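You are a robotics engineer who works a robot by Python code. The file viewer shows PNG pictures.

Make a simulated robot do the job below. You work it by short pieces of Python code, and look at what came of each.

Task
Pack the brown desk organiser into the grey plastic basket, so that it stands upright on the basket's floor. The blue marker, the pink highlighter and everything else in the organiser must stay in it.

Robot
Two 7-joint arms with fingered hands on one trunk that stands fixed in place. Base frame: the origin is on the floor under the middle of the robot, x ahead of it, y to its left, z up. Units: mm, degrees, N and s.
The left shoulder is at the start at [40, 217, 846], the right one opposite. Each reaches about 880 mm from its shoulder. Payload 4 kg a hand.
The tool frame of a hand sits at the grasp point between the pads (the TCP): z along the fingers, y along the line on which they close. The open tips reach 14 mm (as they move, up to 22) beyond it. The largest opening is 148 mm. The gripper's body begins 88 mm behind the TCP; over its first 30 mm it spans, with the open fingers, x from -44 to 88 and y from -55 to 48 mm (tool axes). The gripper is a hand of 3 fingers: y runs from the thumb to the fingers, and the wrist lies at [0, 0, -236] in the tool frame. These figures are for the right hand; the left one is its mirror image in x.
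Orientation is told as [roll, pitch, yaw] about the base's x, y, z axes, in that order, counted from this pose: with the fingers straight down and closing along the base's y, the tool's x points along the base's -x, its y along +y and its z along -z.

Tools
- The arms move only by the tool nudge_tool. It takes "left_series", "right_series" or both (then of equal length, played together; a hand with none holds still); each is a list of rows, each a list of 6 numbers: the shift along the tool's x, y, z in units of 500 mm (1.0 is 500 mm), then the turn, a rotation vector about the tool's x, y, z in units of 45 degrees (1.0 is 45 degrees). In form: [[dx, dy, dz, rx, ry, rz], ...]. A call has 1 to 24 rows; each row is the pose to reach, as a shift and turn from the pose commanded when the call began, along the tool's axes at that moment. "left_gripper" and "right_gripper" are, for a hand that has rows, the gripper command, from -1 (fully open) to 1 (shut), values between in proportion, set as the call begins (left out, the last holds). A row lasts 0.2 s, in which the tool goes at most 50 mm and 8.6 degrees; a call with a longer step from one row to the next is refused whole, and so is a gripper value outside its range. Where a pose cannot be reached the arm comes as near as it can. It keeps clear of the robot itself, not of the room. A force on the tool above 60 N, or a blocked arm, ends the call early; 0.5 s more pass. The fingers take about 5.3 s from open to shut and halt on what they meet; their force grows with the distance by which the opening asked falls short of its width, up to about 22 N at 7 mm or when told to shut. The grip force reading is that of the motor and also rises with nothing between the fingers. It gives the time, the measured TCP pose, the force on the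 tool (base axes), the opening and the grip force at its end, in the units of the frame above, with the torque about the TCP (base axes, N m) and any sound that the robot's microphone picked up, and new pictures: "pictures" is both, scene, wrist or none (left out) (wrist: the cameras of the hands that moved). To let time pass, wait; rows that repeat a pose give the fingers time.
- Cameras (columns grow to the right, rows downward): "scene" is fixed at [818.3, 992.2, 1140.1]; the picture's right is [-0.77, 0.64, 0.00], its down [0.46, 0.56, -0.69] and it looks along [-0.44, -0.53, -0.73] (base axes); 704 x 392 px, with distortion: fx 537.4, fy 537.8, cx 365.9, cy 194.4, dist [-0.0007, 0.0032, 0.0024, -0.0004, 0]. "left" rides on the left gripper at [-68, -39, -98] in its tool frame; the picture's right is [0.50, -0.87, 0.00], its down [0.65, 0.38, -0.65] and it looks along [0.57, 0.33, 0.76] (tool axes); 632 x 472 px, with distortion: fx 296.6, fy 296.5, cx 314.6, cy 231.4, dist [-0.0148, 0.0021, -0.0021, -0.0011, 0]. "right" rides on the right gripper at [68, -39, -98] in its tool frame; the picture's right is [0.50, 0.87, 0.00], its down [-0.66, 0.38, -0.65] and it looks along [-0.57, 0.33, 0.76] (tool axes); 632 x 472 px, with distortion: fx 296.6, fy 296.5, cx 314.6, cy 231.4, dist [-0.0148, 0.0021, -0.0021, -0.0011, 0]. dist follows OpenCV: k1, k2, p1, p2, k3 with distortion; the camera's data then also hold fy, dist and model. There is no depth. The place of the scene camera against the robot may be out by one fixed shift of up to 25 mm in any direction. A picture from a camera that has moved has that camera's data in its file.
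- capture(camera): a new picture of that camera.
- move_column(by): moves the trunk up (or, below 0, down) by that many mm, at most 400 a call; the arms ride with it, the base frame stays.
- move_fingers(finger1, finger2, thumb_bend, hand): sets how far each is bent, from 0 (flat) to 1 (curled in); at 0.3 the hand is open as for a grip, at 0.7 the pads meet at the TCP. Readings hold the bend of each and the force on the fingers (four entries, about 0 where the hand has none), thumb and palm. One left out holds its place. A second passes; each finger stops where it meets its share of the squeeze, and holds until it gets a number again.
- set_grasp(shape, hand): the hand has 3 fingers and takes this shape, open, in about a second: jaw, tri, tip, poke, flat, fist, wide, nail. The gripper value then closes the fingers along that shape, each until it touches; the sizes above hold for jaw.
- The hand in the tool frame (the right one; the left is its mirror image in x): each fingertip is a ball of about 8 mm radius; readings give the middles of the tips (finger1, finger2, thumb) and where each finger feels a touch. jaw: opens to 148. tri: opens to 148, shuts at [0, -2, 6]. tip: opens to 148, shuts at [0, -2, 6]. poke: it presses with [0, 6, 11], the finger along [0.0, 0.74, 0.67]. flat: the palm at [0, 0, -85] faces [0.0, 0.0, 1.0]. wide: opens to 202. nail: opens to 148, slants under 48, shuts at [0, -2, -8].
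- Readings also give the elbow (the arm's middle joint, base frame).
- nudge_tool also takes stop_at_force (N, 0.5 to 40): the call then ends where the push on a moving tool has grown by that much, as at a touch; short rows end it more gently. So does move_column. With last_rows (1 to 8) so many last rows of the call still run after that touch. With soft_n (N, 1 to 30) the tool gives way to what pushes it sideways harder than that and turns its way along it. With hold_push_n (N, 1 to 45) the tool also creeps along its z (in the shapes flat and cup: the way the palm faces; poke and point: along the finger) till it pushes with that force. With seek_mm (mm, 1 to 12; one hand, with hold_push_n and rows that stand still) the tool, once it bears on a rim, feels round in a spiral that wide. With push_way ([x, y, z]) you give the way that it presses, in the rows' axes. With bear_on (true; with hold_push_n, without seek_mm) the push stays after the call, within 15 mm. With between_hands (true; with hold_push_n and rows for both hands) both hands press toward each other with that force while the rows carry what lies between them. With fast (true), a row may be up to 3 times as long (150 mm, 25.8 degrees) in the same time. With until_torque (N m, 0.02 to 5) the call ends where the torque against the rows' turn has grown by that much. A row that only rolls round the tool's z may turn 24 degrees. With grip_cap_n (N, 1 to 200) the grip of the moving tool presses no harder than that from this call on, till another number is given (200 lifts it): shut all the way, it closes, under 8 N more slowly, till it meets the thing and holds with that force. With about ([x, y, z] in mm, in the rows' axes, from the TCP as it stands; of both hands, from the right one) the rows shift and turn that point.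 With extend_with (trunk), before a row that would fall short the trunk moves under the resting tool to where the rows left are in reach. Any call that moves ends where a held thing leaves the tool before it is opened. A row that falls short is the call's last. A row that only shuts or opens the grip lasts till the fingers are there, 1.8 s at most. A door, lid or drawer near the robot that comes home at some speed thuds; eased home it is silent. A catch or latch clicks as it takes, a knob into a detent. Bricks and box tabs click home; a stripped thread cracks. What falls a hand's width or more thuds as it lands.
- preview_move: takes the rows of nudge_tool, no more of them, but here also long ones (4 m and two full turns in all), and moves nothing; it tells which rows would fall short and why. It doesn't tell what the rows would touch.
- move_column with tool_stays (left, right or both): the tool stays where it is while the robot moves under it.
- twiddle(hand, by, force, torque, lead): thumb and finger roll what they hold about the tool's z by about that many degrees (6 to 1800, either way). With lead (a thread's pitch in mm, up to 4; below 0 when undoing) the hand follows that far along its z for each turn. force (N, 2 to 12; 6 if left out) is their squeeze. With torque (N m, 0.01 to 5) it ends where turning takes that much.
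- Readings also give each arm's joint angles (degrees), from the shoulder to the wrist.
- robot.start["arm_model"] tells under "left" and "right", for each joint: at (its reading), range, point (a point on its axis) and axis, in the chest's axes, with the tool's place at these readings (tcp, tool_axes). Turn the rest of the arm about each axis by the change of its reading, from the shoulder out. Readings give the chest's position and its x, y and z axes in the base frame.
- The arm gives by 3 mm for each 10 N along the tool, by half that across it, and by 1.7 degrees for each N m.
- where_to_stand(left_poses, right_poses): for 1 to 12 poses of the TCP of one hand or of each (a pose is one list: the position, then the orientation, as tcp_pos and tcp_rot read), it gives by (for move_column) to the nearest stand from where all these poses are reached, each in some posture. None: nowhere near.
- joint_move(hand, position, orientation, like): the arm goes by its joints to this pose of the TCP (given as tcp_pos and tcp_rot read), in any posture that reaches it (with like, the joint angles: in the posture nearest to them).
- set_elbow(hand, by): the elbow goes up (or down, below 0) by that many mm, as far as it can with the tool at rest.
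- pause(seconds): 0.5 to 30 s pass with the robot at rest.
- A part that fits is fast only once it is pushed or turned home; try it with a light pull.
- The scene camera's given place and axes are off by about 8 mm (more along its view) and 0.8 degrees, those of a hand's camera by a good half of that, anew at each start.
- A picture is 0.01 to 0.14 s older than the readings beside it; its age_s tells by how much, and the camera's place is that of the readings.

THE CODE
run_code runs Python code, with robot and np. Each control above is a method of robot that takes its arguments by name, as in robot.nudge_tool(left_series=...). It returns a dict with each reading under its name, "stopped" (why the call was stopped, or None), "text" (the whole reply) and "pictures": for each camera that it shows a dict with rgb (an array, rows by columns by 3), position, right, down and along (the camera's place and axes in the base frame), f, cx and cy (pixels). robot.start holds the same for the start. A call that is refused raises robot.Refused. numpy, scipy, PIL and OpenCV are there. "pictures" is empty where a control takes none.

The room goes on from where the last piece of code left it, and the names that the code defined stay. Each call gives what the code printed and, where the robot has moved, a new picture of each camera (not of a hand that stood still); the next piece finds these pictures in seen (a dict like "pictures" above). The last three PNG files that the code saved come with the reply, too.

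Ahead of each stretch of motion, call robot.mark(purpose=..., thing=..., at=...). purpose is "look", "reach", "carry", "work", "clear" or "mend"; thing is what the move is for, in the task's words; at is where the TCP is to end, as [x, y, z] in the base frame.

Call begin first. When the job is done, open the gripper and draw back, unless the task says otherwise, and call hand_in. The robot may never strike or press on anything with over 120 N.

Request:
begin()

```text
The code runs in /workdir/runs/start0.
time_s: 0.0
left_tcp_pos: [163.4, 586.8, 698.3]
left_tcp_rot: [0.0, 0.1, -0.1]
left_wrist_force: [-0.3, -0.7, -0.7]
left_torque: [-0.02, 0.02, 0.02]
left_gripper_width: 147.8
left_gripper_force: 0.1
left_shape: jaw
left_bend: [0.3, 0.3, 0.3]
left_finger forces: [0.0, 0.0, 0.0, 0.1, 0.0, 0.0]
left_fingertips: [[-71.4, 41.3, 6.1], [71.3, 40.8, 6.4], [0.5, -82.5, 5.8]]
left_joint angles: [94.8, 24.8, 74.1, 115.9, -56.0, -125.3, -8.3]
left_elbow: [358.8, 395.5, 881.5]
right_tcp_pos: [516.5, 74.2, 600.2]
right_tcp_rot: [0.0, 0.0, 0.1]
right_wrist_force: [0.7, 0.8, -0.9]
right_torque: [0.0, 0.0, -0.01]
right_gripper_width: 147.8
right_gripper_force: 0.0
right_shape: jaw
right_bend: [0.3, 0.3, 0.3]
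right_finger forces: [0.0, 0.0, 0.1, 0.0, 0.0, 0.0]
right_fingertips: [[71.6, 40.5, 6.4], [-71.2, 40.1, 5.1], [0.1, -82.3, 5.8]]
right_joint angles: [80.9, -1.2, -76.4, 73.2, 120.6, -124.7, 25.8]
right_elbow: [402.3, -180.0, 795.6]
trunk travel left (down, up): [-16.0, 489.0]
chest position: [4.3, 2.3, 845.1]
chest axes: [[1.0, 0.0004, -0.0043], [-0.0004, 1.0, -0.0021], [0.0043, 0.0021, 1.0]]
at 0 s; pictures: scene, right, left
```

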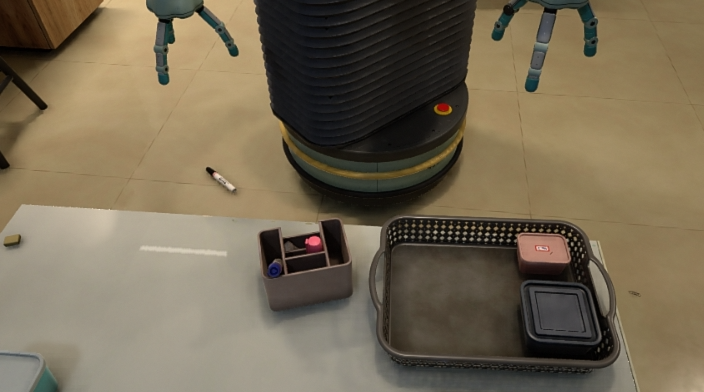

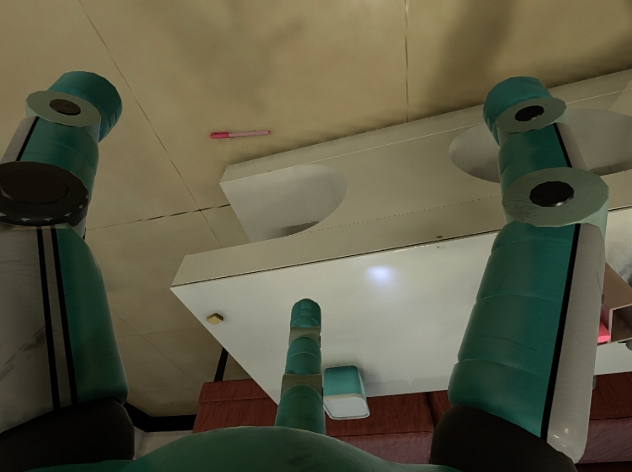

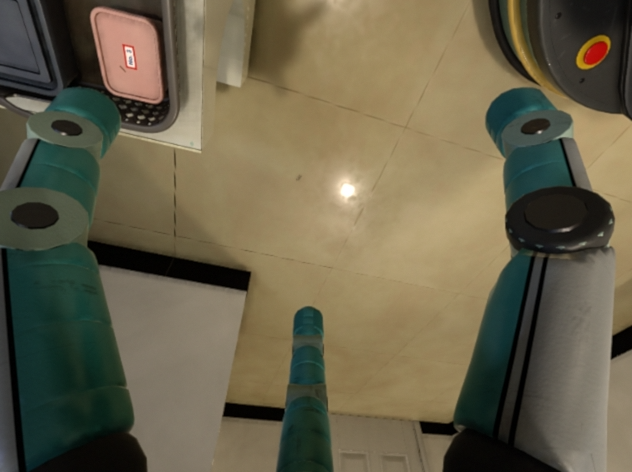

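```python
from PIL import Image
import cv2, json
S=robot.start
print(S.keys())
for k,p in S['pictures'].items():
    print(k,{a:(b if a!='rgb' else b.shape) for a,b in p.items()})
print(S['arm_model'])
im=Image.fromarray(S['pictures']['scene']['rgb'])
im.crop((230,190,400,330)).resize((1190,980),Image.LANCZOS).save('a.png')
im.crop((350,190,650,392)).resize((1350,909),Image.LANCZOS).save('b.png')
```

```text
dict_keys(['stopped', 'text', 'time_s', 'left_tcp_pos', 'left_tcp_rot', 'left_wrist_force', 'left_torque', 'left_gripper_width', 'left_gripper_force', 'left_shape', 'left_bend', 'left_finger forces', 'left_fingertips', 'left_joint angles', 'left_elbow', 'right_tcp_pos', 'right_tcp_rot', 'right_wrist_force', 'right_torque', 'right_gripper_width', 'right_gripper_force', 'right_shape', 'right_bend', 'right_finger forces', 'right_fingertips', 'right_joint angles', 'right_elbow', 'trunk travel left (down, up)', 'chest position', 'chest axes', 'pictures', 'arm_model'])
scene {'position': array([ 818.3,  992.2, 1140.1]), 'right': array([-0.7705,  0.6374,  0.    ]), 'down': array([ 0.4626,  0.5591, -0.688 ]), 'along': array([-0.4386, -0.5301, -0.7257]), 'f': 537.4, 'cx': 365.9, 'cy': 194.4, 'fy': 537.8, 'dist': array([-0.0007,  0.0032,  0.0024, -0.0004,  0.    ]), 'model': 'radial', 'age_s': 0.103, 'rgb': (392, 704, 3)}
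right {'position': array([449. ,  34.1, 698.1]), 'right': array([-0.5009,  0.8654,  0.0009]), 'down': array([0.655 , 0.3785, 0.654 ]), 'along': array([ 0.5657,  0.3283, -0.7564]), 'f': 296.6, 'cx': 314.6, 'cy': 231.4, 'fy': 296.5, 'dist': array([-0.0148,  0.0021, -0.0021, -0.0011,  0.    ]), 'model': 'radial', 'age_s': 0.098, 'rgb': (472, 632, 3)}
left {'position': array([232.5, 548.7, 795.3]), 'right': array([-0.5019, -0.865 ,  0.003 ]), 'down': array([-0.6526,  0.3809,  0.655 ]), 'along': array([-0.5677,  0.3267, -0.7556]), 'f': 296.6, 'cx': 314.6, 'cy': 231.4, 'fy': 296.5, 'dist': array([-0.0148,  0.0021, -0.0021, -0.0011,  0.    ]), 'model': 'radial', 'age_s': 0.096, 'rgb': (472, 632, 3)}
{'left': {'at': [94.85, 24.84, 74.08, 115.89, -56.0, -125.27, -8.28], 'range': [[-66.0, 170.0], [-23.0, 147.0], [-147.0, 147.0], [2.0, 144.0], [-164.0, 164.0], [-164.0, 164.0], [-172.0, 172.0]], 'point': [[36.3, 144.6, 1.3], [36.3, 214.8, 1.4], [135.4, 260.8, 10.4], [353.6, 394.3, 38.4], [303.3, 470.6, 59.7], [156.2, 584.2, 93.6], [156.6, 584.4, 38.6]], 'axis': [[0.0, -1.0, -0.0021], [-0.0888, -0.0021, 0.996], [-0.9039, -0.4199, -0.0815], [0.0294, -0.251, 0.9675], [0.7786, -0.6013, -0.1796], [0.8537, 0.1223, 0.5062], [-0.0066, -0.0033, 1.0]], 'slides': [False, False, False, False, False, False, False], 'tcp': [157.8, 585.0, -142.1], 'tool_axes': [[-1.0, 0.0009, -0.0066], [0.0009, 1.0, 0.0033], [0.0066, 0.0033, -1.0]]}, 'right': {'at': [80.89, -1.16, -76.38, 73.24, 120.58, -124.73, 25.75], 'range': [[-66.0, 170.0], [-23.0, 147.0], [-147.0, 147.0], [2.0, 144.0], [-164.0, 164.0], [-164.0, 164.0], [-172.0, 172.0]], 'point': [[36.3, -148.2, 0.7], [36.3, -218.4, 0.5], [144.6, -216.1, -16.4], [397.6, -181.7, -48.6], [452.7, -106.3, -38.8], [509.5, 70.5, -4.2], [510.0, 70.7, -59.2]], 'axis':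 [[0.0, -1.0, -0.0021], [-0.1541, 0.0021, -0.9881], [0.9879, 0.0206, -0.154], [0.1544, -0.2374, 0.9591], [0.301, 0.9359, 0.1832], [0.784, 0.3786, -0.4919], [0.0088, 0.0038, -1.0]], 'slides': [False, False, False, False, False, False, False], 'tcp': [511.6, 71.4, -239.9], 'tool_axes': [[-1.0, -0.0006, -0.0088], [-0.0006, 1.0, 0.0038], [0.0088, 0.0038, -1.0]]}}
at 0 s; pictures: a.png, b.png
```

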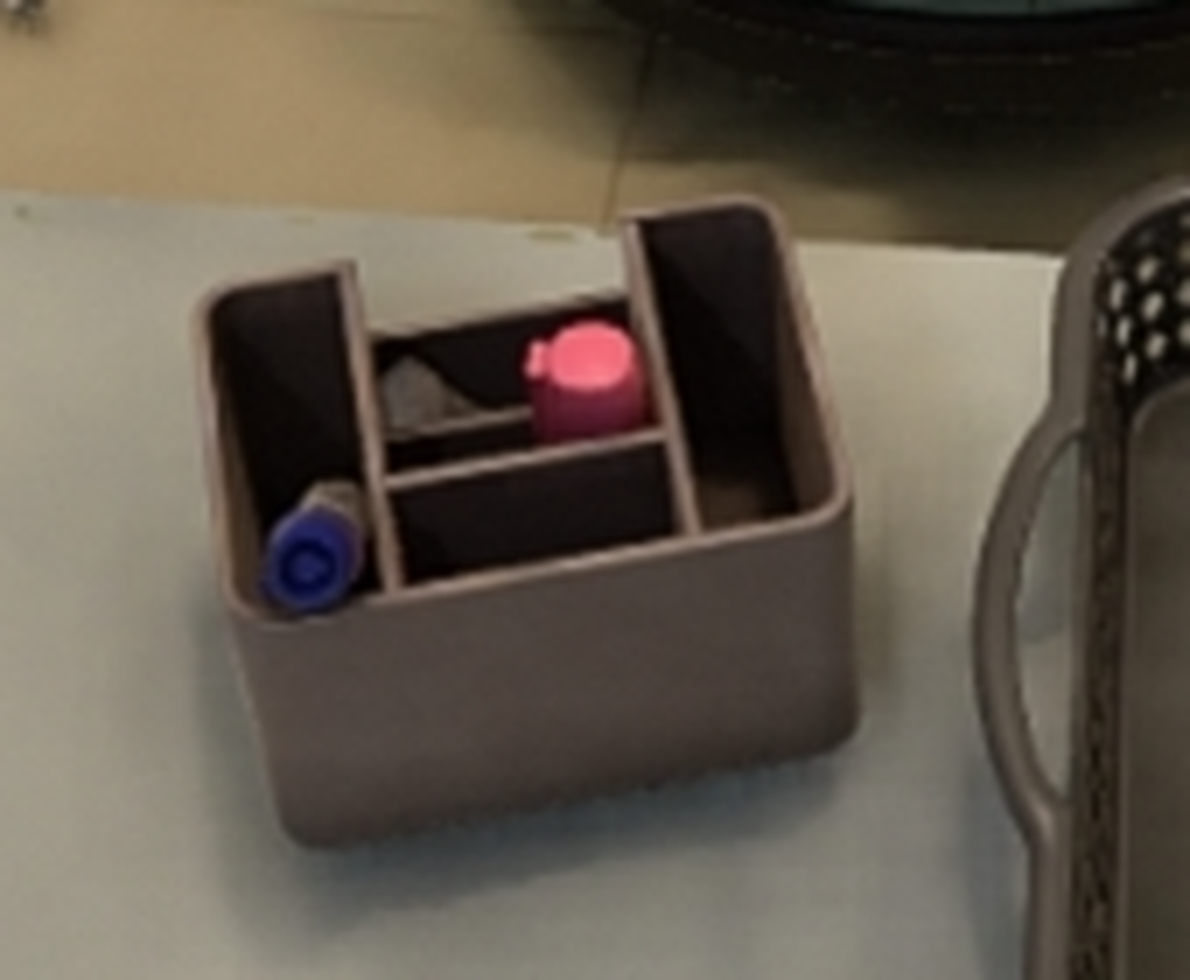

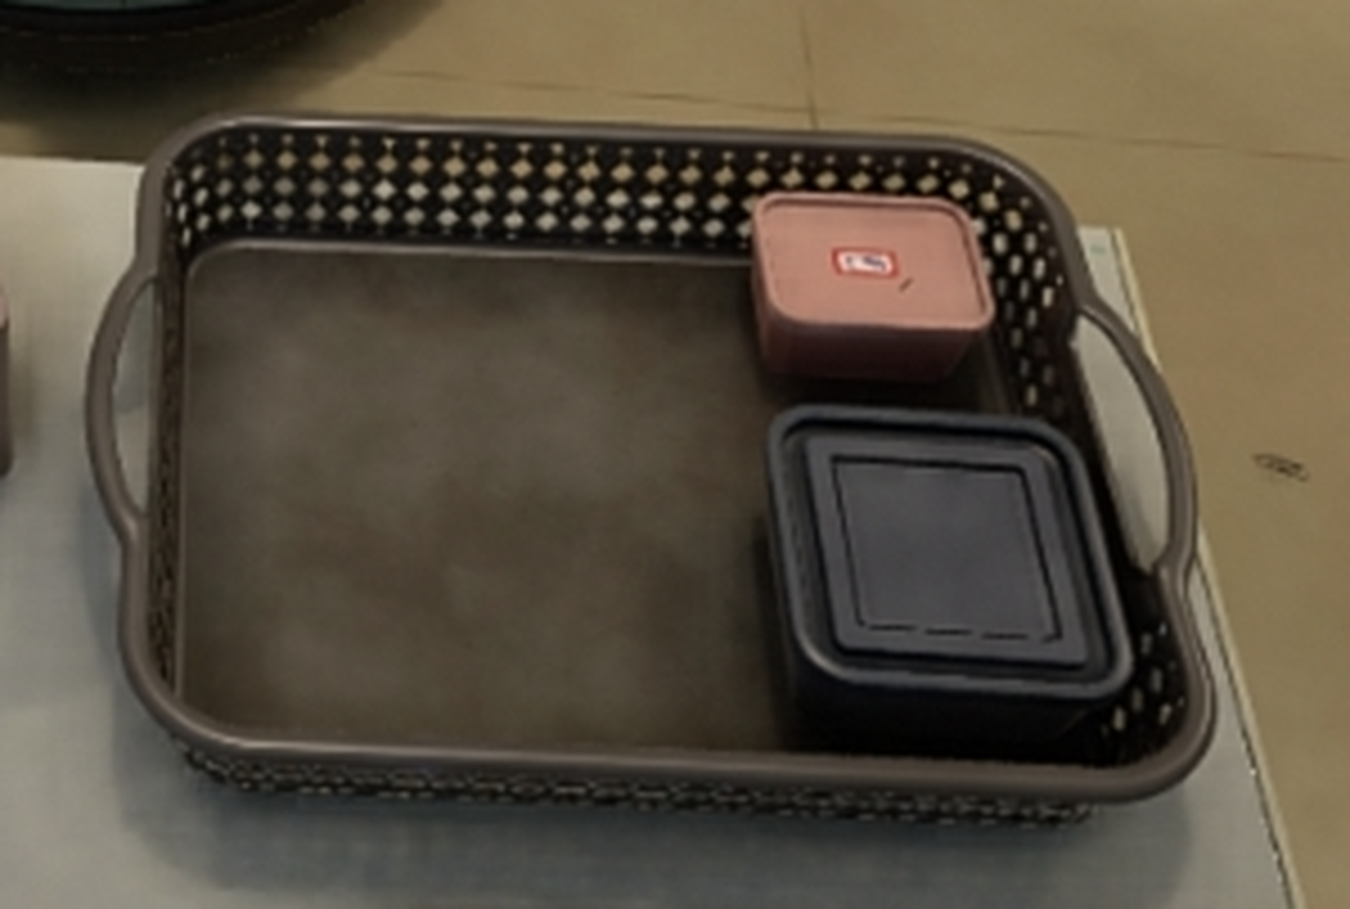

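```python
def ray(p,uv):
    K=np.array([[p['f'],0,p['cx']],[0,p['fy'],p['cy']],[0,0,1]])
    n=cv2.undistortPoints(np.array([[uv]],float),K,np.array(p['dist']))[0,0]
    d=n[0]*p['right']+n[1]*p['down']+p['along']
    return np.array(p['position'],float),d/np.linalg.norm(d)
def onz(p,uv,z):
    o,d=ray(p,uv); return o+d*(z-o[2])/d[2]
def tri(*obs):
    A=np.zeros((3,3));b=np.zeros(3);R=[]
    for p,uv in obs:
        o,d=ray(p,uv);M=np.eye(3)-np.outer(d,d);A+=M;b+=M@o;R.append((M,o))
    x=np.linalg.solve(A,b)
    return x.round(1),[round(float(np.linalg.norm(M@(x-o))),1) for M,o in R]
def proj(p,X):
    X=np.atleast_2d(np.array(X,float))-p['position']
    c=np.stack([X@p['right'],X@p['down'],X@p['along']],1)
    K=np.array([[p['f'],0,p['cx']],[0,p['fy'],p['cy']],[0,0,1]])
    return cv2.projectPoints(c,np.zeros(3),np.zeros(3),K,np.array(p['dist']))[0][:,0]
P=S['pictures'];sc,rc,lc=P['scene'],P['right'],P['left']
print('corner',tri((sc,(23,205)),(rc,(170,288))))
print('gold',tri((sc,(12,239)),(rc,(215,319))))
print('corner2',tri((sc,(598,241)),(lc,(201,152))))
print('label',tri((sc,(542,248)),(lc,(129,57))))
Image.fromarray(rc['rgb']).crop((540,220,632,400)).resize((552,1080),Image.LANCZOS).save('a.png')
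Image.fromarray(lc['rgb']).crop((0,0,260,180)).resize((1300,900),Image.LANCZOS).save('b.png')
```

```text
corner (array([887.6,  30.8, 388.6]), [13.6, 13.6])
gold (array([926. , 118.1, 397.4]), [12.0, 12.0])
corner2 (array([139.6, 793.1, 399.9]), [9.9, 9.9])
label (array([266. , 754.2, 447.9]), [11.0, 11.0])
at 0 s; pictures: a.png, b.png
```

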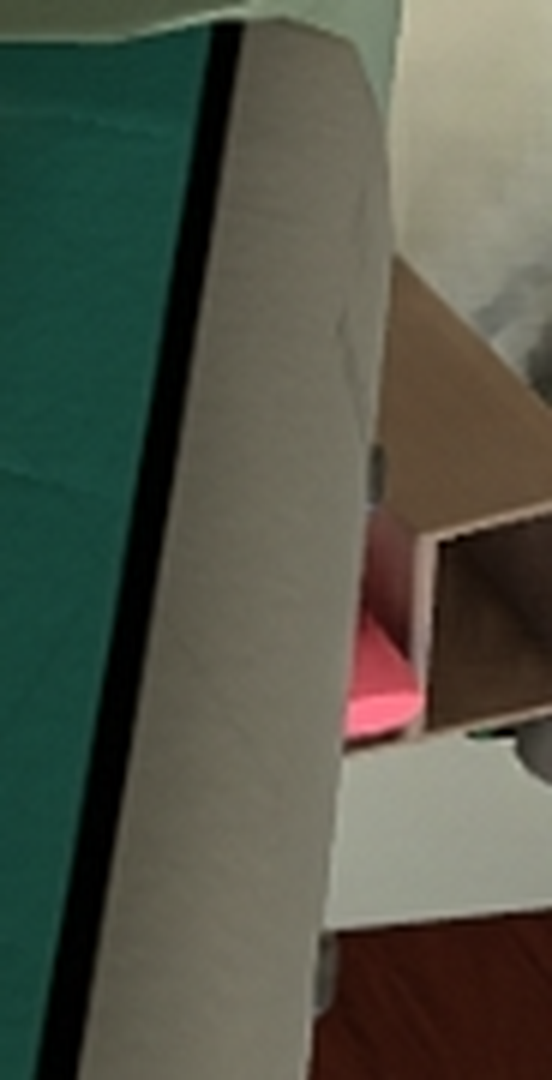

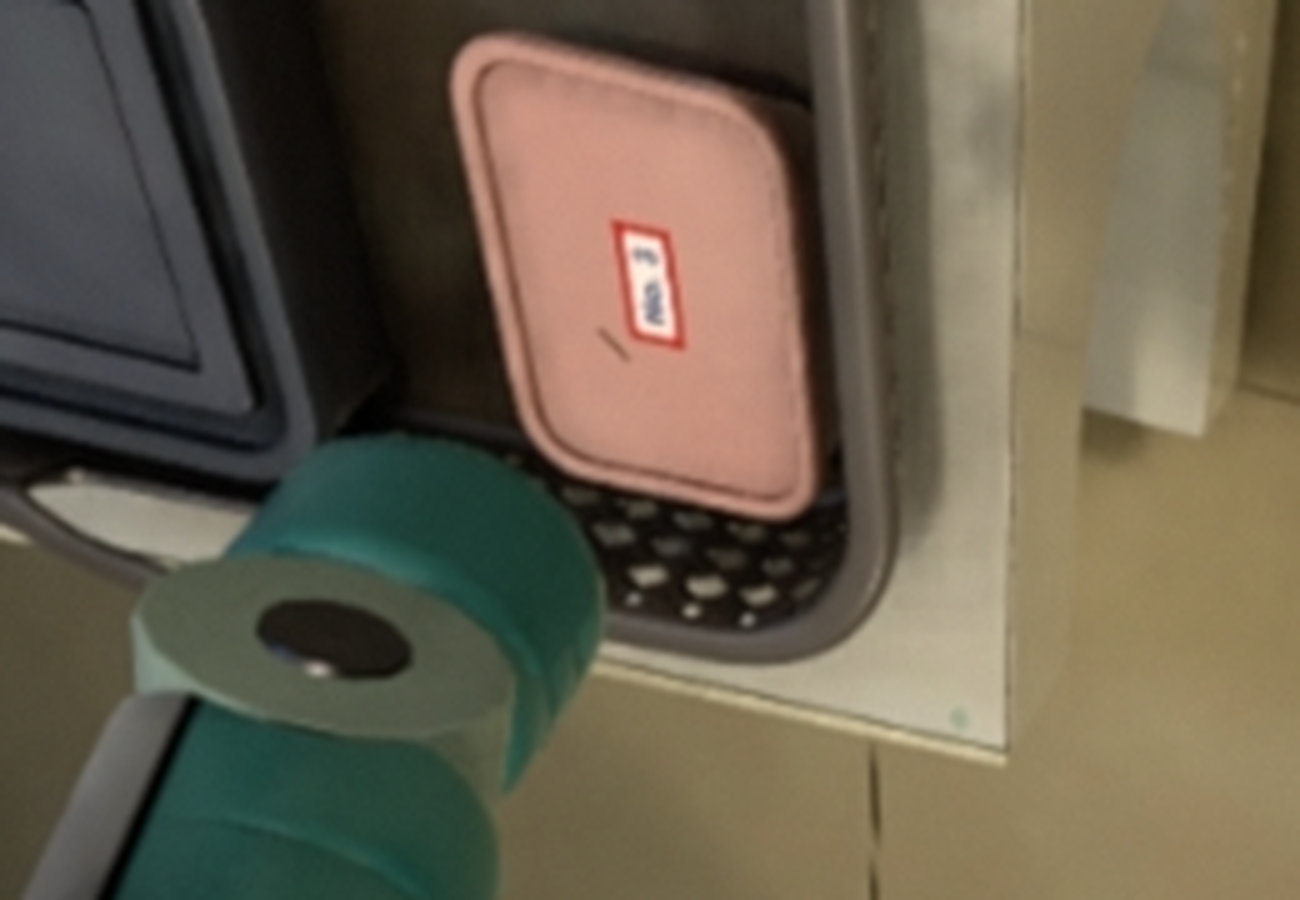

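```python
from scipy.spatial.transform import Rotation as Ro
R0=np.diag([-1.,1,-1])
def Rm(rpy): return Ro.from_euler('xyz',rpy,degrees=True).as_matrix()@R0
tips={}
for h in ['left','right']:
    tips[h]=np.array(S[h+'_tcp_pos'])+np.array(S[h+'_fingertips'])@Rm(S[h+'_tcp_rot']).T
    print(h,tips[h].round(1),proj(sc,tips[h]).round(1))
def crop(p,box,s,name,pts=None):
    from PIL import ImageDraw
    im=Image.fromarray(p['rgb']).crop(box).resize(((box[2]-box[0])*s,(box[3]-box[1])*s),Image.LANCZOS)
    d=ImageDraw.Draw(im)
    if pts is not None:
        for u,v in pts:
            x=(u+.5-box[0])*s;y=(v+.5-box[1])*s
            d.ellipse((x-3,y-3,x+3,y+3),fill=(255,0,0))
    im.save(name)
crop(sc,(130,0,260,100),8,'a.png',proj(sc,tips['right']))
crop(sc,(480,0,610,100),8,'b.png',proj(sc,tips['left']))
```

```text
left [[234.9 628.  692.1]
 [ 92.2 627.7 692. ]
 [162.7 504.3 692.5]] [[516.6  79.9]
 [575.6  46.2]
 [485.4  29.3]]
right [[444.8 114.6 593.8]
 [587.6 114.4 595.1]
 [516.5  -8.1 594.4]] [[223.7  43.9]
 [152.8  70.4]
 [160.4  30.6]]
at 0 s; pictures: a.png, b.png
```

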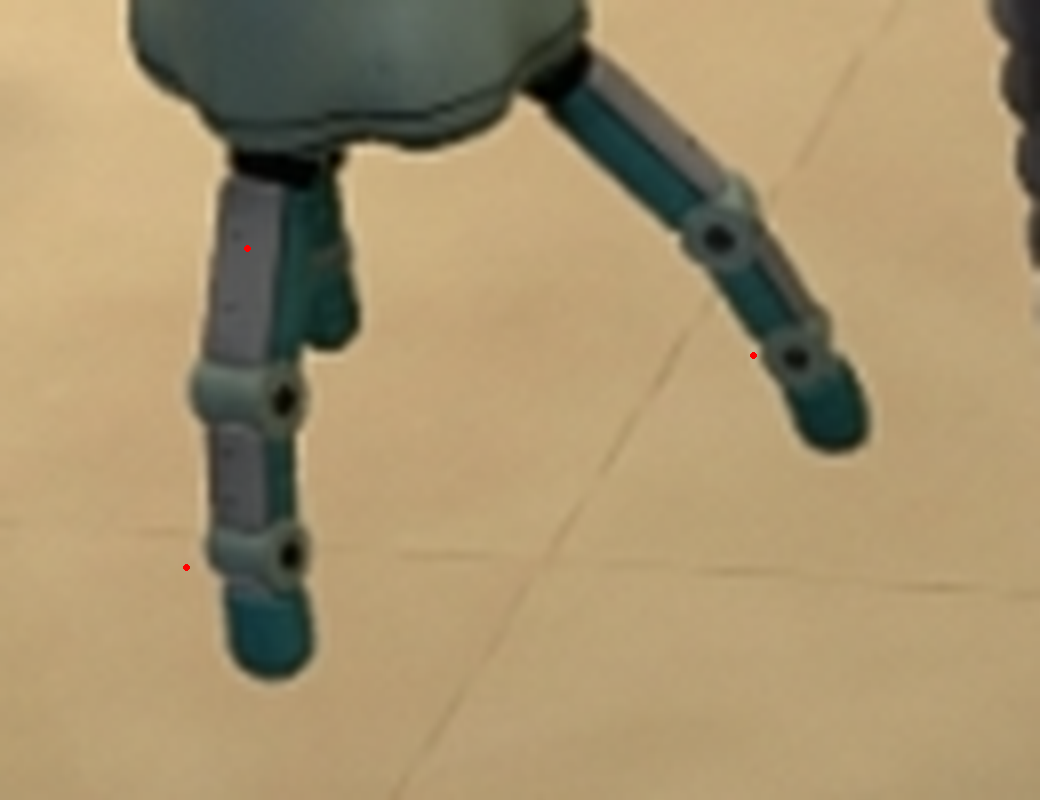

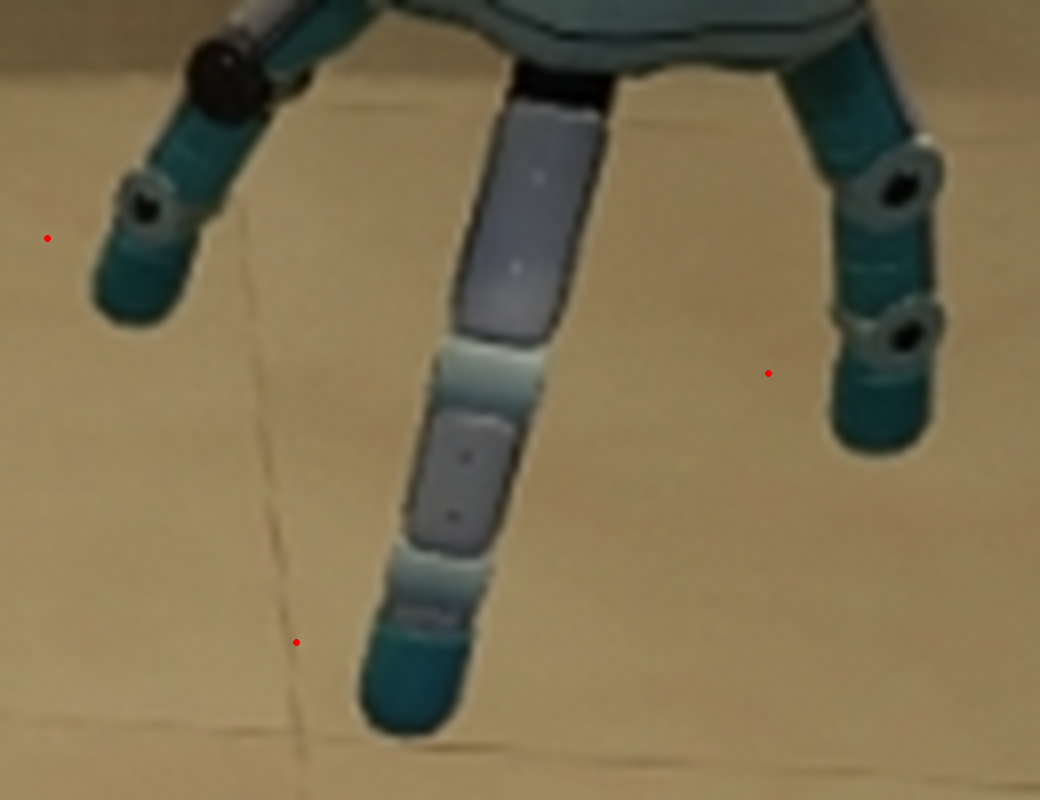

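```python
from scipy.optimize import least_squares
def z2(box,s,pts): return np.array(pts,float)/s+np.array(box[:2])-.5
uv=np.vstack([z2((130,0),8,[(835,418),(271,641),(328,320)]),z2((480,0),8,[(409,690),(879,410),(136,287)])])
X=np.vstack([tips['right'],tips['left']])
def adj(p,x):
    q=dict(p);R=Ro.from_rotvec(np.radians(x[3:6])).as_matrix()
    q['position']=p['position']+x[:3]
    for k in['right','down','along']:q[k]=R@p[k]
    return q
sh=[((22.5,204.5),'r',(169.5,288)),((12,239),'r',(215,319)),((598,240.5),'l',(201,151.5)),((541.7,247.8),'l',(129.2,56.5))]
def res(x):
    s=adj(sc,x[:6]);c={'r':adj(rc,x[6:12]),'l':adj(lc,x[12:18])}
    r=[((proj(s,X)-uv)/.7).ravel(),x[:3]/15,x[3:6]/.6,x[6:9]/3,x[9:12]/.35,x[12:15]/3,x[15:18]/.35]
    Q=x[18:].reshape(-1,3)
    for (a,k,b),q in zip(sh,Q):
        r+=[(proj(s,q)[0]-a)/1,(proj(c[k],q)[0]-b)/1]
    r.append([(Q[0,2]-Q[2,2])/1])
    return np.concatenate(r)
x0=np.r_[np.zeros(18),887,30,390,926,118,397,139,793,400,266,754,448]
o=least_squares(res,x0);print(o.x.round(2),o.cost)
xs=o.x[:6];s2=adj(sc,xs);print((proj(s2,X)-uv).round(1))
zt=o.x[20]
A=lambda p:z2((230,190),7,p)
print('bottom',[onz(s2,A(p),zt).round(1) for p in[(290,855),(865,745)]])
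for H in (80,90,100,110):
    c=[onz(s2,A(p),zt+H) for p in[(230,630),(860,508),(775,185),(188,288)]]
    print(H,np.round(c,0).tolist(),[round(np.linalg.norm(c[i]-c[(i+1)%4])) for i in range(4)])
B=lambda p:z2((350,190),4.5,p)
print('floor',[onz(s2,B(p),zt+3).round(1) for p in[(185,245),(750,265),(175,760),(790,750)]])
```

```text
[ 5.2400e+00 -1.6070e+01  3.6300e+00 -6.5000e-01 -4.4000e-01 -1.4000e-01
  1.0600e+00  1.0400e+00  1.4300e+00  9.0000e-02 -2.3000e-01  9.0000e-02
 -2.1500e+00 -1.3700e+00 -4.0000e-01 -1.5000e-01  1.9000e-01  1.5000e-01
  8.8905e+02  2.5650e+01  4.0668e+02  9.2711e+02  1.1247e+02  4.1369e+02
  1.4526e+02  7.7647e+02  4.0698e+02  2.6856e+02  7.3856e+02  4.5308e+02] 5.046987050131501
[[-0.2  0.3]
 [ 0.3  0.1]
 [-0.2 -0.1]
 [-0.1  0.1]
 [-0.6  0.1]
 [ 0.8 -0.6]]
bottom [array([657.1, 527.3, 406.7]), array([540.4, 588.3, 406.7])]
80 [[655.0, 522.0, 487.0], [535.0, 583.0, 487.0], [492.0, 498.0, 487.0], [613.0, 436.0, 487.0]] [135, 95, 136, 96]
90 [[658.0, 529.0, 497.0], [539.0, 589.0, 497.0], [497.0, 505.0, 497.0], [616.0, 444.0, 497.0]] [133, 94, 134, 95]
100 [[661.0, 536.0, 507.0], [543.0, 595.0, 507.0], [502.0, 513.0, 507.0], [619.0, 452.0, 507.0]] [131, 92, 132, 93]
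110 [[663.0, 543.0, 517.0], [548.0, 601.0, 517.0], [507.0, 520.0, 517.0], [622.0, 461.0, 517.0]] [129, 91, 130, 92]
floor [array([425.8, 549.8, 409.7]), array([267.9, 696.3, 409.7]), array([569. , 706.4, 409.7]), array([414. , 832.3, 409.7])]
at 0 s; pictures: none, as the robot has not moved
```

```python
def fingergeo(h,i,box,pts):
    T=np.array(S[h+'_tcp_pos']);e=tips[h][i]-T;e[2]=0;e/=np.linalg.norm(e);n=np.cross(e,[0,0,1])
    for p in z2(box,8,pts):
        o_,d=ray(s2,p)
        out=[]
        for off in (0,9):
            s_=np.sign((o_-T)@n)
            q=o_+d*((T+n*s_*off-o_)@n)/(d@n);out.append((round((q-T)@e,1),round(T[2]-q[2],1)))
        print(out)
fingergeo('right',0,(130,0),[(555,75),(718,238),(795,357),(835,418)])
print('hl',tri((s2,A((590,355))),(rc,(601,340))))
for z in (500,520,540,560): print(z,onz(s2,A((308,565)),z).round(),onz(s2,A((590,355)),z).round())
print('divider front top',tri((s2,A((628,220))),(rc,z2((540,220),6,(425,540)))))
for yaw in (-117,-87,-57,-27,3,33,63,93,153):
    r=robot.where_to_stand(left_poses=[[577,517,480,0,0,yaw],[577,517,600,0,0,yaw],[419,696,485,0,0,yaw-16]])
    print(yaw,r['text'])
caps=[robot.capture(camera='scene')['pictures']['scene']['rgb'].astype(float) for _ in range(6)]
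sm=dict(s2);sm['rgb']=(255*(np.mean(caps,0)/255)**.6).astype(np.uint8)
crop(sm,(250,210,365,320),9,'a.png')
```

```text
[(np.float64(38.7), np.float64(-86.1)), (np.float64(40.0), np.float64(-90.5))]
[(np.float64(65.5), np.float64(-43.3)), (np.float64(66.5), np.float64(-48.2))]
[(np.float64(76.7), np.float64(-11.3)), (np.float64(77.6), np.float64(-16.4))]
[(np.float64(82.8), np.float64(5.8)), (np.float64(83.7), np.float64(0.5))]
hl (array([565.4, 526.4, 508.8]), [2.2, 2.2])
500 [638. 528. 500.] [560. 521. 500.]
520 [643. 542. 520.] [568. 535. 520.]
540 [649. 556. 540.] [576. 549. 540.]
560 [655. 570. 560.] [584. 563. 560.]
divider front top (array([529.6, 491.6, 496.3]), [1.1, 1.1])
-117 by: None
-87 by: None
-57 by: None
-27 by: None
3 by: None
33 by: None
63 by: None
93 by: None
153 by: None
at 0 s; pictures: scene, a.png
```

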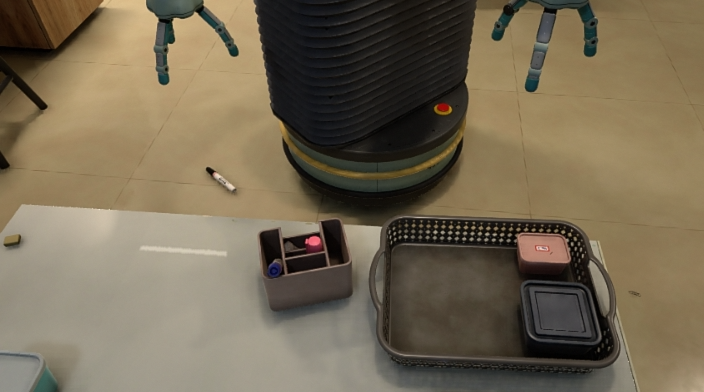

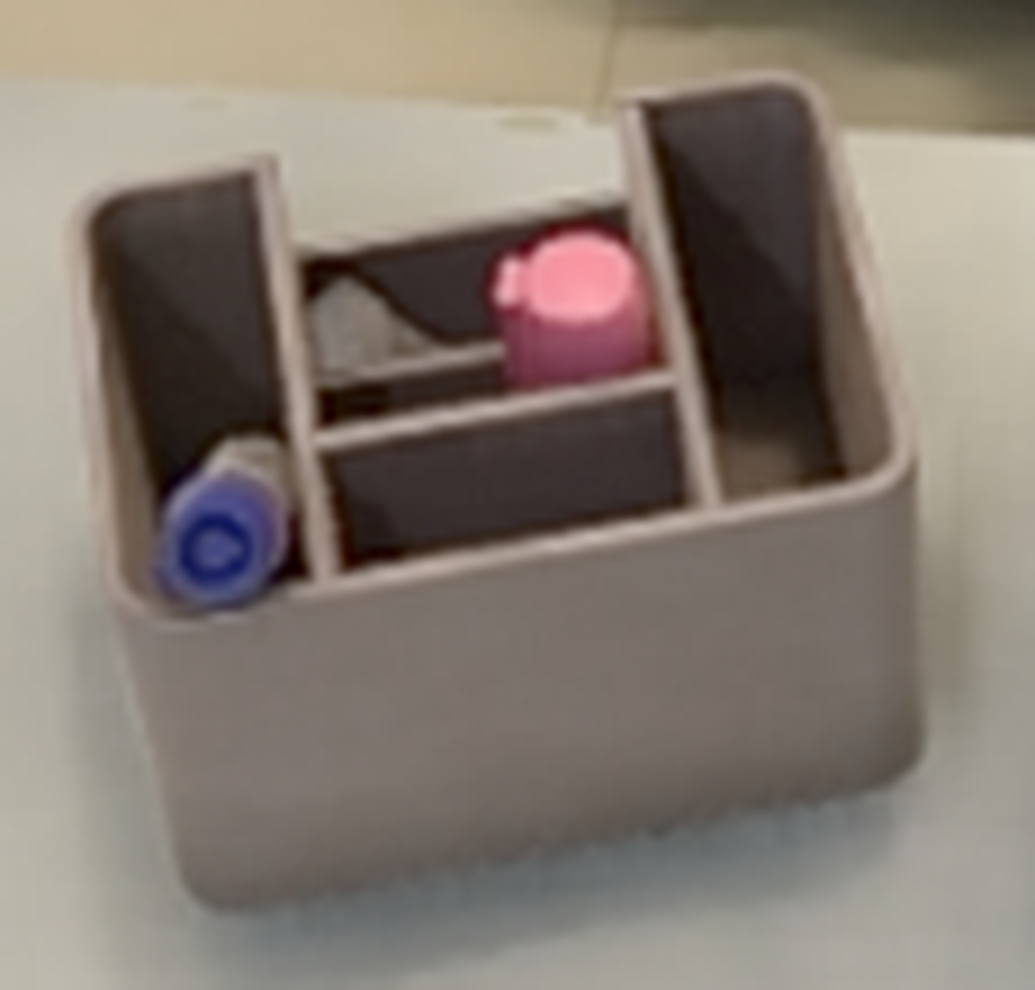

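```python
for pos in ([577,517,480],[577,517,600],[565,494,475],[565,494,590],[540,535,475],[419,696,485],[410,670,480],[410,670,590],[420,640,480]):
    print(pos,[robot.where_to_stand(left_poses=[pos+[0,0,y]])['text'] for y in (-117,-27,33,63,153)])
def rows_to(cur_p,cur_R,poses):
    return [list((cur_R.T@(np.array(p)-cur_p))/500)+list(np.degrees(Ro.from_matrix(cur_R.T@R).as_rotvec())/45) for p,R in poses]
cp=np.array(S['left_tcp_pos']);cR=Rm(S['left_tcp_rot'])
for y in (-87,-27,33,63,153):
    r=robot.preview_move(left_series=rows_to(cp,cR,[([565,494,600],Rm([0,0,y])),([565,494,475],Rm([0,0,y])),([577,517,475],Rm([0,0,y]))]))
    print(y,r['text'])
```

```text
[577, 517, 480] ['by: None', 'by: None', 'by: None', 'by: None', 'by: None']
[577, 517, 600] ['by: None', 'by: None', 'by: None', 'by: None', 'by: None']
[565, 494, 475] ['by: 0.0', 'by: 0.0', 'by: 0.0', 'by: 0.0', 'by: 0.0']
[565, 494, 590] ['by: 0.0', 'by: 0.0', 'by: 0.0', 'by: 0.0', 'by: 0.0']
[540, 535, 475] ['by: 0.0', 'by: 0.0', 'by: 0.0', 'by: 0.0', 'by: 0.0']
[419, 696, 485] ['by: None', 'by: None', 'by: None', 'by: None', 'by: None']
[410, 670, 480] ['by: 0.0', 'by: 0.0', 'by: 0.0', 'by: 0.0', 'by: 0.0']
[410, 670, 590] ['by: 0.0', 'by: 0.0', 'by: 0.0', 'by: 0.0', 'by: 0.0']
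[420, 640, 480] ['by: 0.0', 'by: 0.0', 'by: 0.0', 'by: 0.0', 'by: 0.0']
-87 every row is in reach
left fingertips at the last pose, as now bent (base frame): [[622.0, 449.0, 471.0], [614.0, 591.0, 471.0], [495.0, 513.0, 471.0]]
-27 every row is in reach
left fingertips at the last pose, as now bent (base frame): [[659.0, 522.0, 471.0], [532.0, 586.0, 471.0], [540.0, 445.0, 471.0]]
33 every row is in reach
left fingertips at the last pose, as now bent (base frame): [[614.0, 591.0, 471.0], [495.0, 513.0, 471.0], [622.0, 449.0, 471.0]]
63 every row is in reach
left fingertips at the last pose, as now bent (base frame): [[573.0, 600.0, 471.0], [508.0, 473.0, 471.0], [650.0, 481.0, 471.0]]
153 left hand would fall short: row 1, 2, 3 (row 1: joint 7 at its end (1 is at the shoulder); short by 65.0 mm and 24.0 degrees; another posture of the arm reaches the last pose; with extend_with the robot looks for a place from which the rows are in reach)
left fingertips at the last pose, as now bent (base frame): [[495.0, 513.0, 471.0], [622.0, 449.0, 471.0], [614.0, 591.0, 471.0]]
at 0 s; pictures: scene
```

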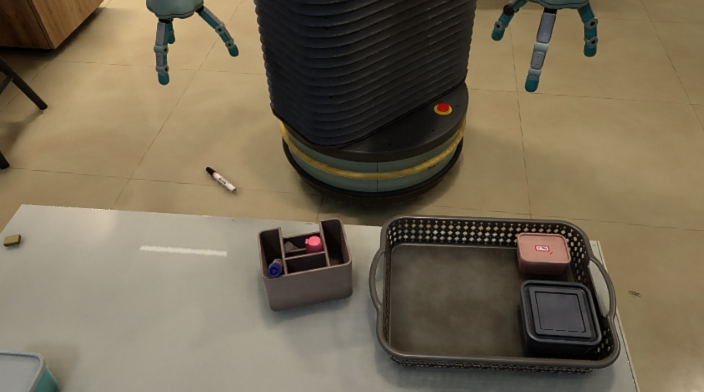

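```python
from scipy.spatial.transform import Slerp
from math import comb
def bez(ctrl,n,ease=True):
    ctrl=np.array(ctrl,float);k=len(ctrl)-1;t=np.linspace(0,1,600)[:,None]
    c=sum(comb(k,i)*t**i*(1-t)**(k-i)*ctrl[i] for i in range(k+1))
    return resample(c,n)
def resample(c,n):
    L=np.r_[0,np.cumsum(np.linalg.norm(np.diff(c,axis=0),axis=1))];L/=L[-1]
    s=(1-np.cos(np.pi*np.arange(1,n+1)/n))/2
    return np.stack([np.interp(s,L,c[:,i]) for i in range(3)],1),s
def show(r):
    print('\n'.join(l for l in r['text'].split('\n') if not l.startswith('right')))
hover=np.array([564,491,590.])
pts,s=bez([cp,[480,510,700],hover],16)
sl=Slerp([0,1],Ro.from_matrix([cR,Rm([0,0,33])]))
rows=rows_to(cp,cR,[(p,sl(t).as_matrix()) for p,t in zip(pts,s)])
pv=robot.preview_move(left_series=rows);print(pv['text'])
if pv['text'].startswith('every'):
    robot.mark(purpose='reach',thing='brown desk organiser',at=hover.tolist())
    r=robot.move_fingers(finger1=0.18,finger2=0.34,thumb_bend=0.34,hand='left')
    r=robot.nudge_tool(left_series=rows);show(r)
    cp=hover.copy();cR=Rm([0,0,33])
```

```text
every row is in reach
left fingertips at the last pose, as now bent (base frame): [[601.0, 565.0, 586.0], [482.0, 487.0, 586.0], [609.0, 423.0, 586.0]]
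time_s: 5.3
left_tcp_pos: [564.7, 491.6, 593.2]
left_tcp_rot: [0.0, 0.1, 33.2]
left_wrist_force: [0.2, 0.3, 0.5]
left_torque: [0.01, 0.0, -0.01]
left_gripper_width: 132.8
left_gripper_force: 0.2
left_shape: fingers
left_bend: [0.18, 0.34, 0.32]
left_finger forces: [0.0, 0.0, 0.1, 0.0, 0.0, 0.1]
left_fingertips: [[-83.2, 47.9, -1.1], [65.1, 37.8, 6.1], [-0.2, -73.6, 5.9]]
left_joint angles: [91.8, 2.2, 96.7, 60.0, -62.8, -102.6, 93.2]
left_elbow: [404.9, 260.3, 851.4]
left joints allow a turn about the tool's z of: [320.0, -80.0]
trunk travel left (down, up): [-16.0, 489.0]
chest position: [5.0, 2.0, 845.7]
chest axes: [[1.0, 0.0, -0.0054], [0.0, 1.0, -0.0015], [0.0054, 0.0015, 1.0]]
at 5 s; pictures: scene, left
```

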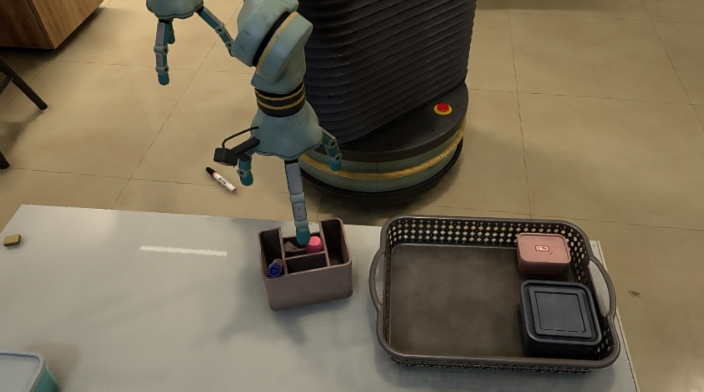

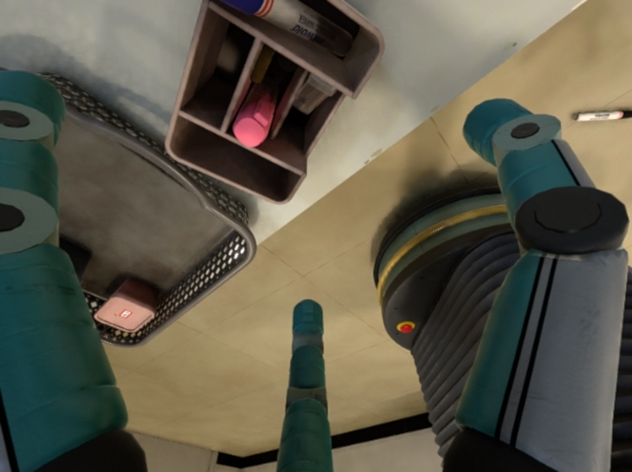

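```python
l1=seen['left'];sc1=adj(seen['scene'],xs);r1=r
def gam(p,g=.65):
    q=dict(p);q['rgb']=(255*(p['rgb']/255)**g).astype(np.uint8);return q
crop(gam(l1),(150,0,400,220),5,'a.png')
def tipsw(r): return np.array(r['left_tcp_pos'])+np.array(r['left_fingertips'])@Rm(r['left_tcp_rot']).T
crop(gam(sc1),(225,140,365,270),8,'b.png',proj(sc1,tipsw(r1)))
print(tipsw(r1))
```

```text
[[608.09201291 577.23925267 594.154787  ]
 [489.5199277  487.57754986 587.21363017]
 [605.15938933 430.11802051 587.29965992]]
at 5 s; pictures: a.png, b.png
```

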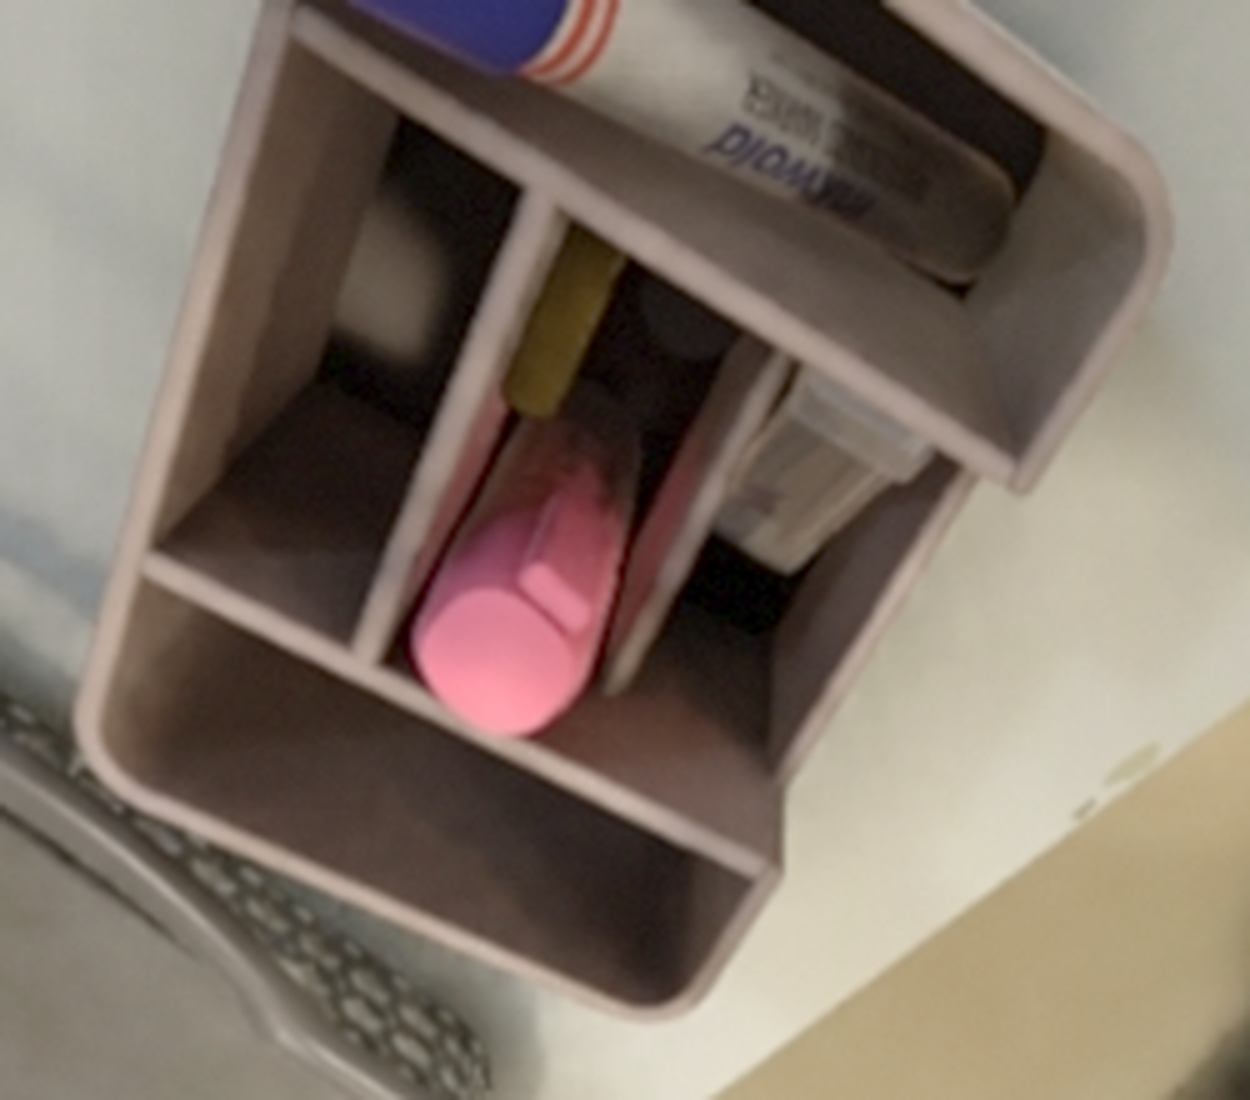

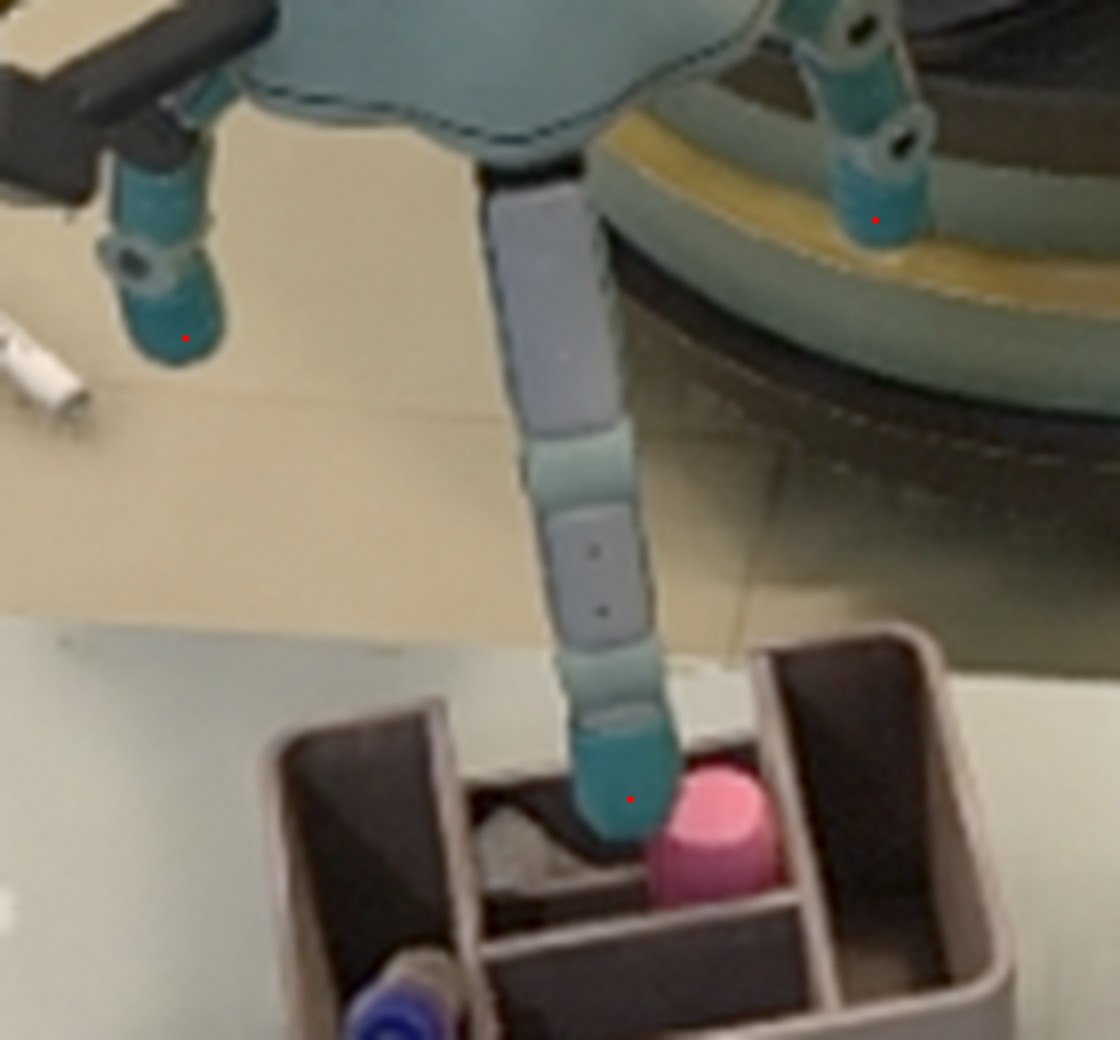

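```python
L=lambda p:z2((150,0),5,p)
C=lambda p:z2((250,210),9,p)
pairs={'front-u':((627,100),(768,868)),'front+u':((266,163),(1018,478)),'back-u':((713,518),(140,560)),'back+u':((328,590),(282,15)),'mid-u':((685,378),(365,668)),'mid+u':((306,441),(545,182)),'hl':((580,275),(497,662))}
Q={}
for k,(a,b) in pairs.items():
    Q[k],e=tri((s2,C(a)),(l1,L(b)));print(k,Q[k],e)
zr=np.mean([Q[k][2] for k in Q if k!='hl']);print(zr)
edges={'back':[(262,0),(165,350),(85,680)],'-u':[(130,810),(400,925),(600,1010)],'front':[(715,988),(780,880),(1030,492),(1155,300)],'+u':[(965,0),(1120,125)]}
E={k:np.array([onz(l1,L(p),zr)[:2] for p in v]) for k,v in edges.items()}
for k,e in E.items():
    d=e[-1]-e[0];print(k,np.degrees(np.arctan2(d[1],d[0])).round(1))
th=np.radians(-27);U=np.array([np.cos(th),np.sin(th)]);V=np.array([-U[1],U[0]])
for k,e in E.items(): print(k,((e-[577,517])@np.c_[U,V]).round(1).tolist())
print('label',tri((s2,(541.7,247.8)),(l1,(124,313))))
for z in (460,470,480,490):
    q=[onz(s2,B(p),z) for p in[(300,115),(600,125),(900,135),(135,230),(120,620),(85,400),(300,755),(1000,775)]]
    print(z,np.round(q)[:,:2].tolist())
pp=[]
for z in (460,475,490):
    pp+=list(proj(l1,[onz(s2,B(p),z) for p in[(300,120),(600,130),(900,140),(150,210),(98,400)]]))
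crop(gam(l1),(40,90,290,360),4,'a.png',pp)
```

```text
front-u [533.2 497.4 503.7] [1.6, 1.6]
front+u [589.3 469.8 506.3] [0.6, 0.6]
back-u [573.3 577.  502. ] [0.0, 0.0]
back+u [629.2 549.  503.2] [0.2, 0.2]
mid-u [560.1 551.1 501.8] [0.5, 0.5]
mid+u [616.4 523.4 505.4] [0.1, 0.1]
hl [566.6 531.3 514.7] [1.2, 1.2]
503.73333333333335
back 153.1
-u -115.6
front -27.0
+u -118.4
back [[32.1, 54.1], [-4.5, 54.6], [-48.7, 53.9]]
-u [[-64.7, 44.4], [-63.8, 5.8], [-63.1, -25.8]]
front [[-50.7, -39.2], [-29.5, -38.7], [31.9, -39.0], [55.7, -39.3]]
+u [[67.1, -6.4], [66.6, -26.1]]
label (array([272.1, 740.3, 455.3]), [1.5, 1.5])
460 [[379.0, 561.0], [297.0, 637.0], [216.0, 712.0], [462.0, 562.0], [568.0, 678.0], [523.0, 607.0], [556.0, 748.0], [400.0, 888.0]]
470 [[385.0, 567.0], [304.0, 642.0], [224.0, 716.0], [468.0, 568.0], [572.0, 683.0], [528.0, 612.0], [560.0, 751.0], [407.0, 889.0]]
480 [[392.0, 573.0], [312.0, 647.0], [233.0, 720.0], [473.0, 574.0], [576.0, 687.0], [532.0, 618.0], [564.0, 755.0], [413.0, 890.0]]
490 [[398.0, 579.0], [320.0, 652.0], [242.0, 724.0], [478.0, 580.0], [580.0, 691.0], [537.0, 623.0], [568.0, 758.0], [419.0, 891.0]]
at 5 s; pictures: a.png
```

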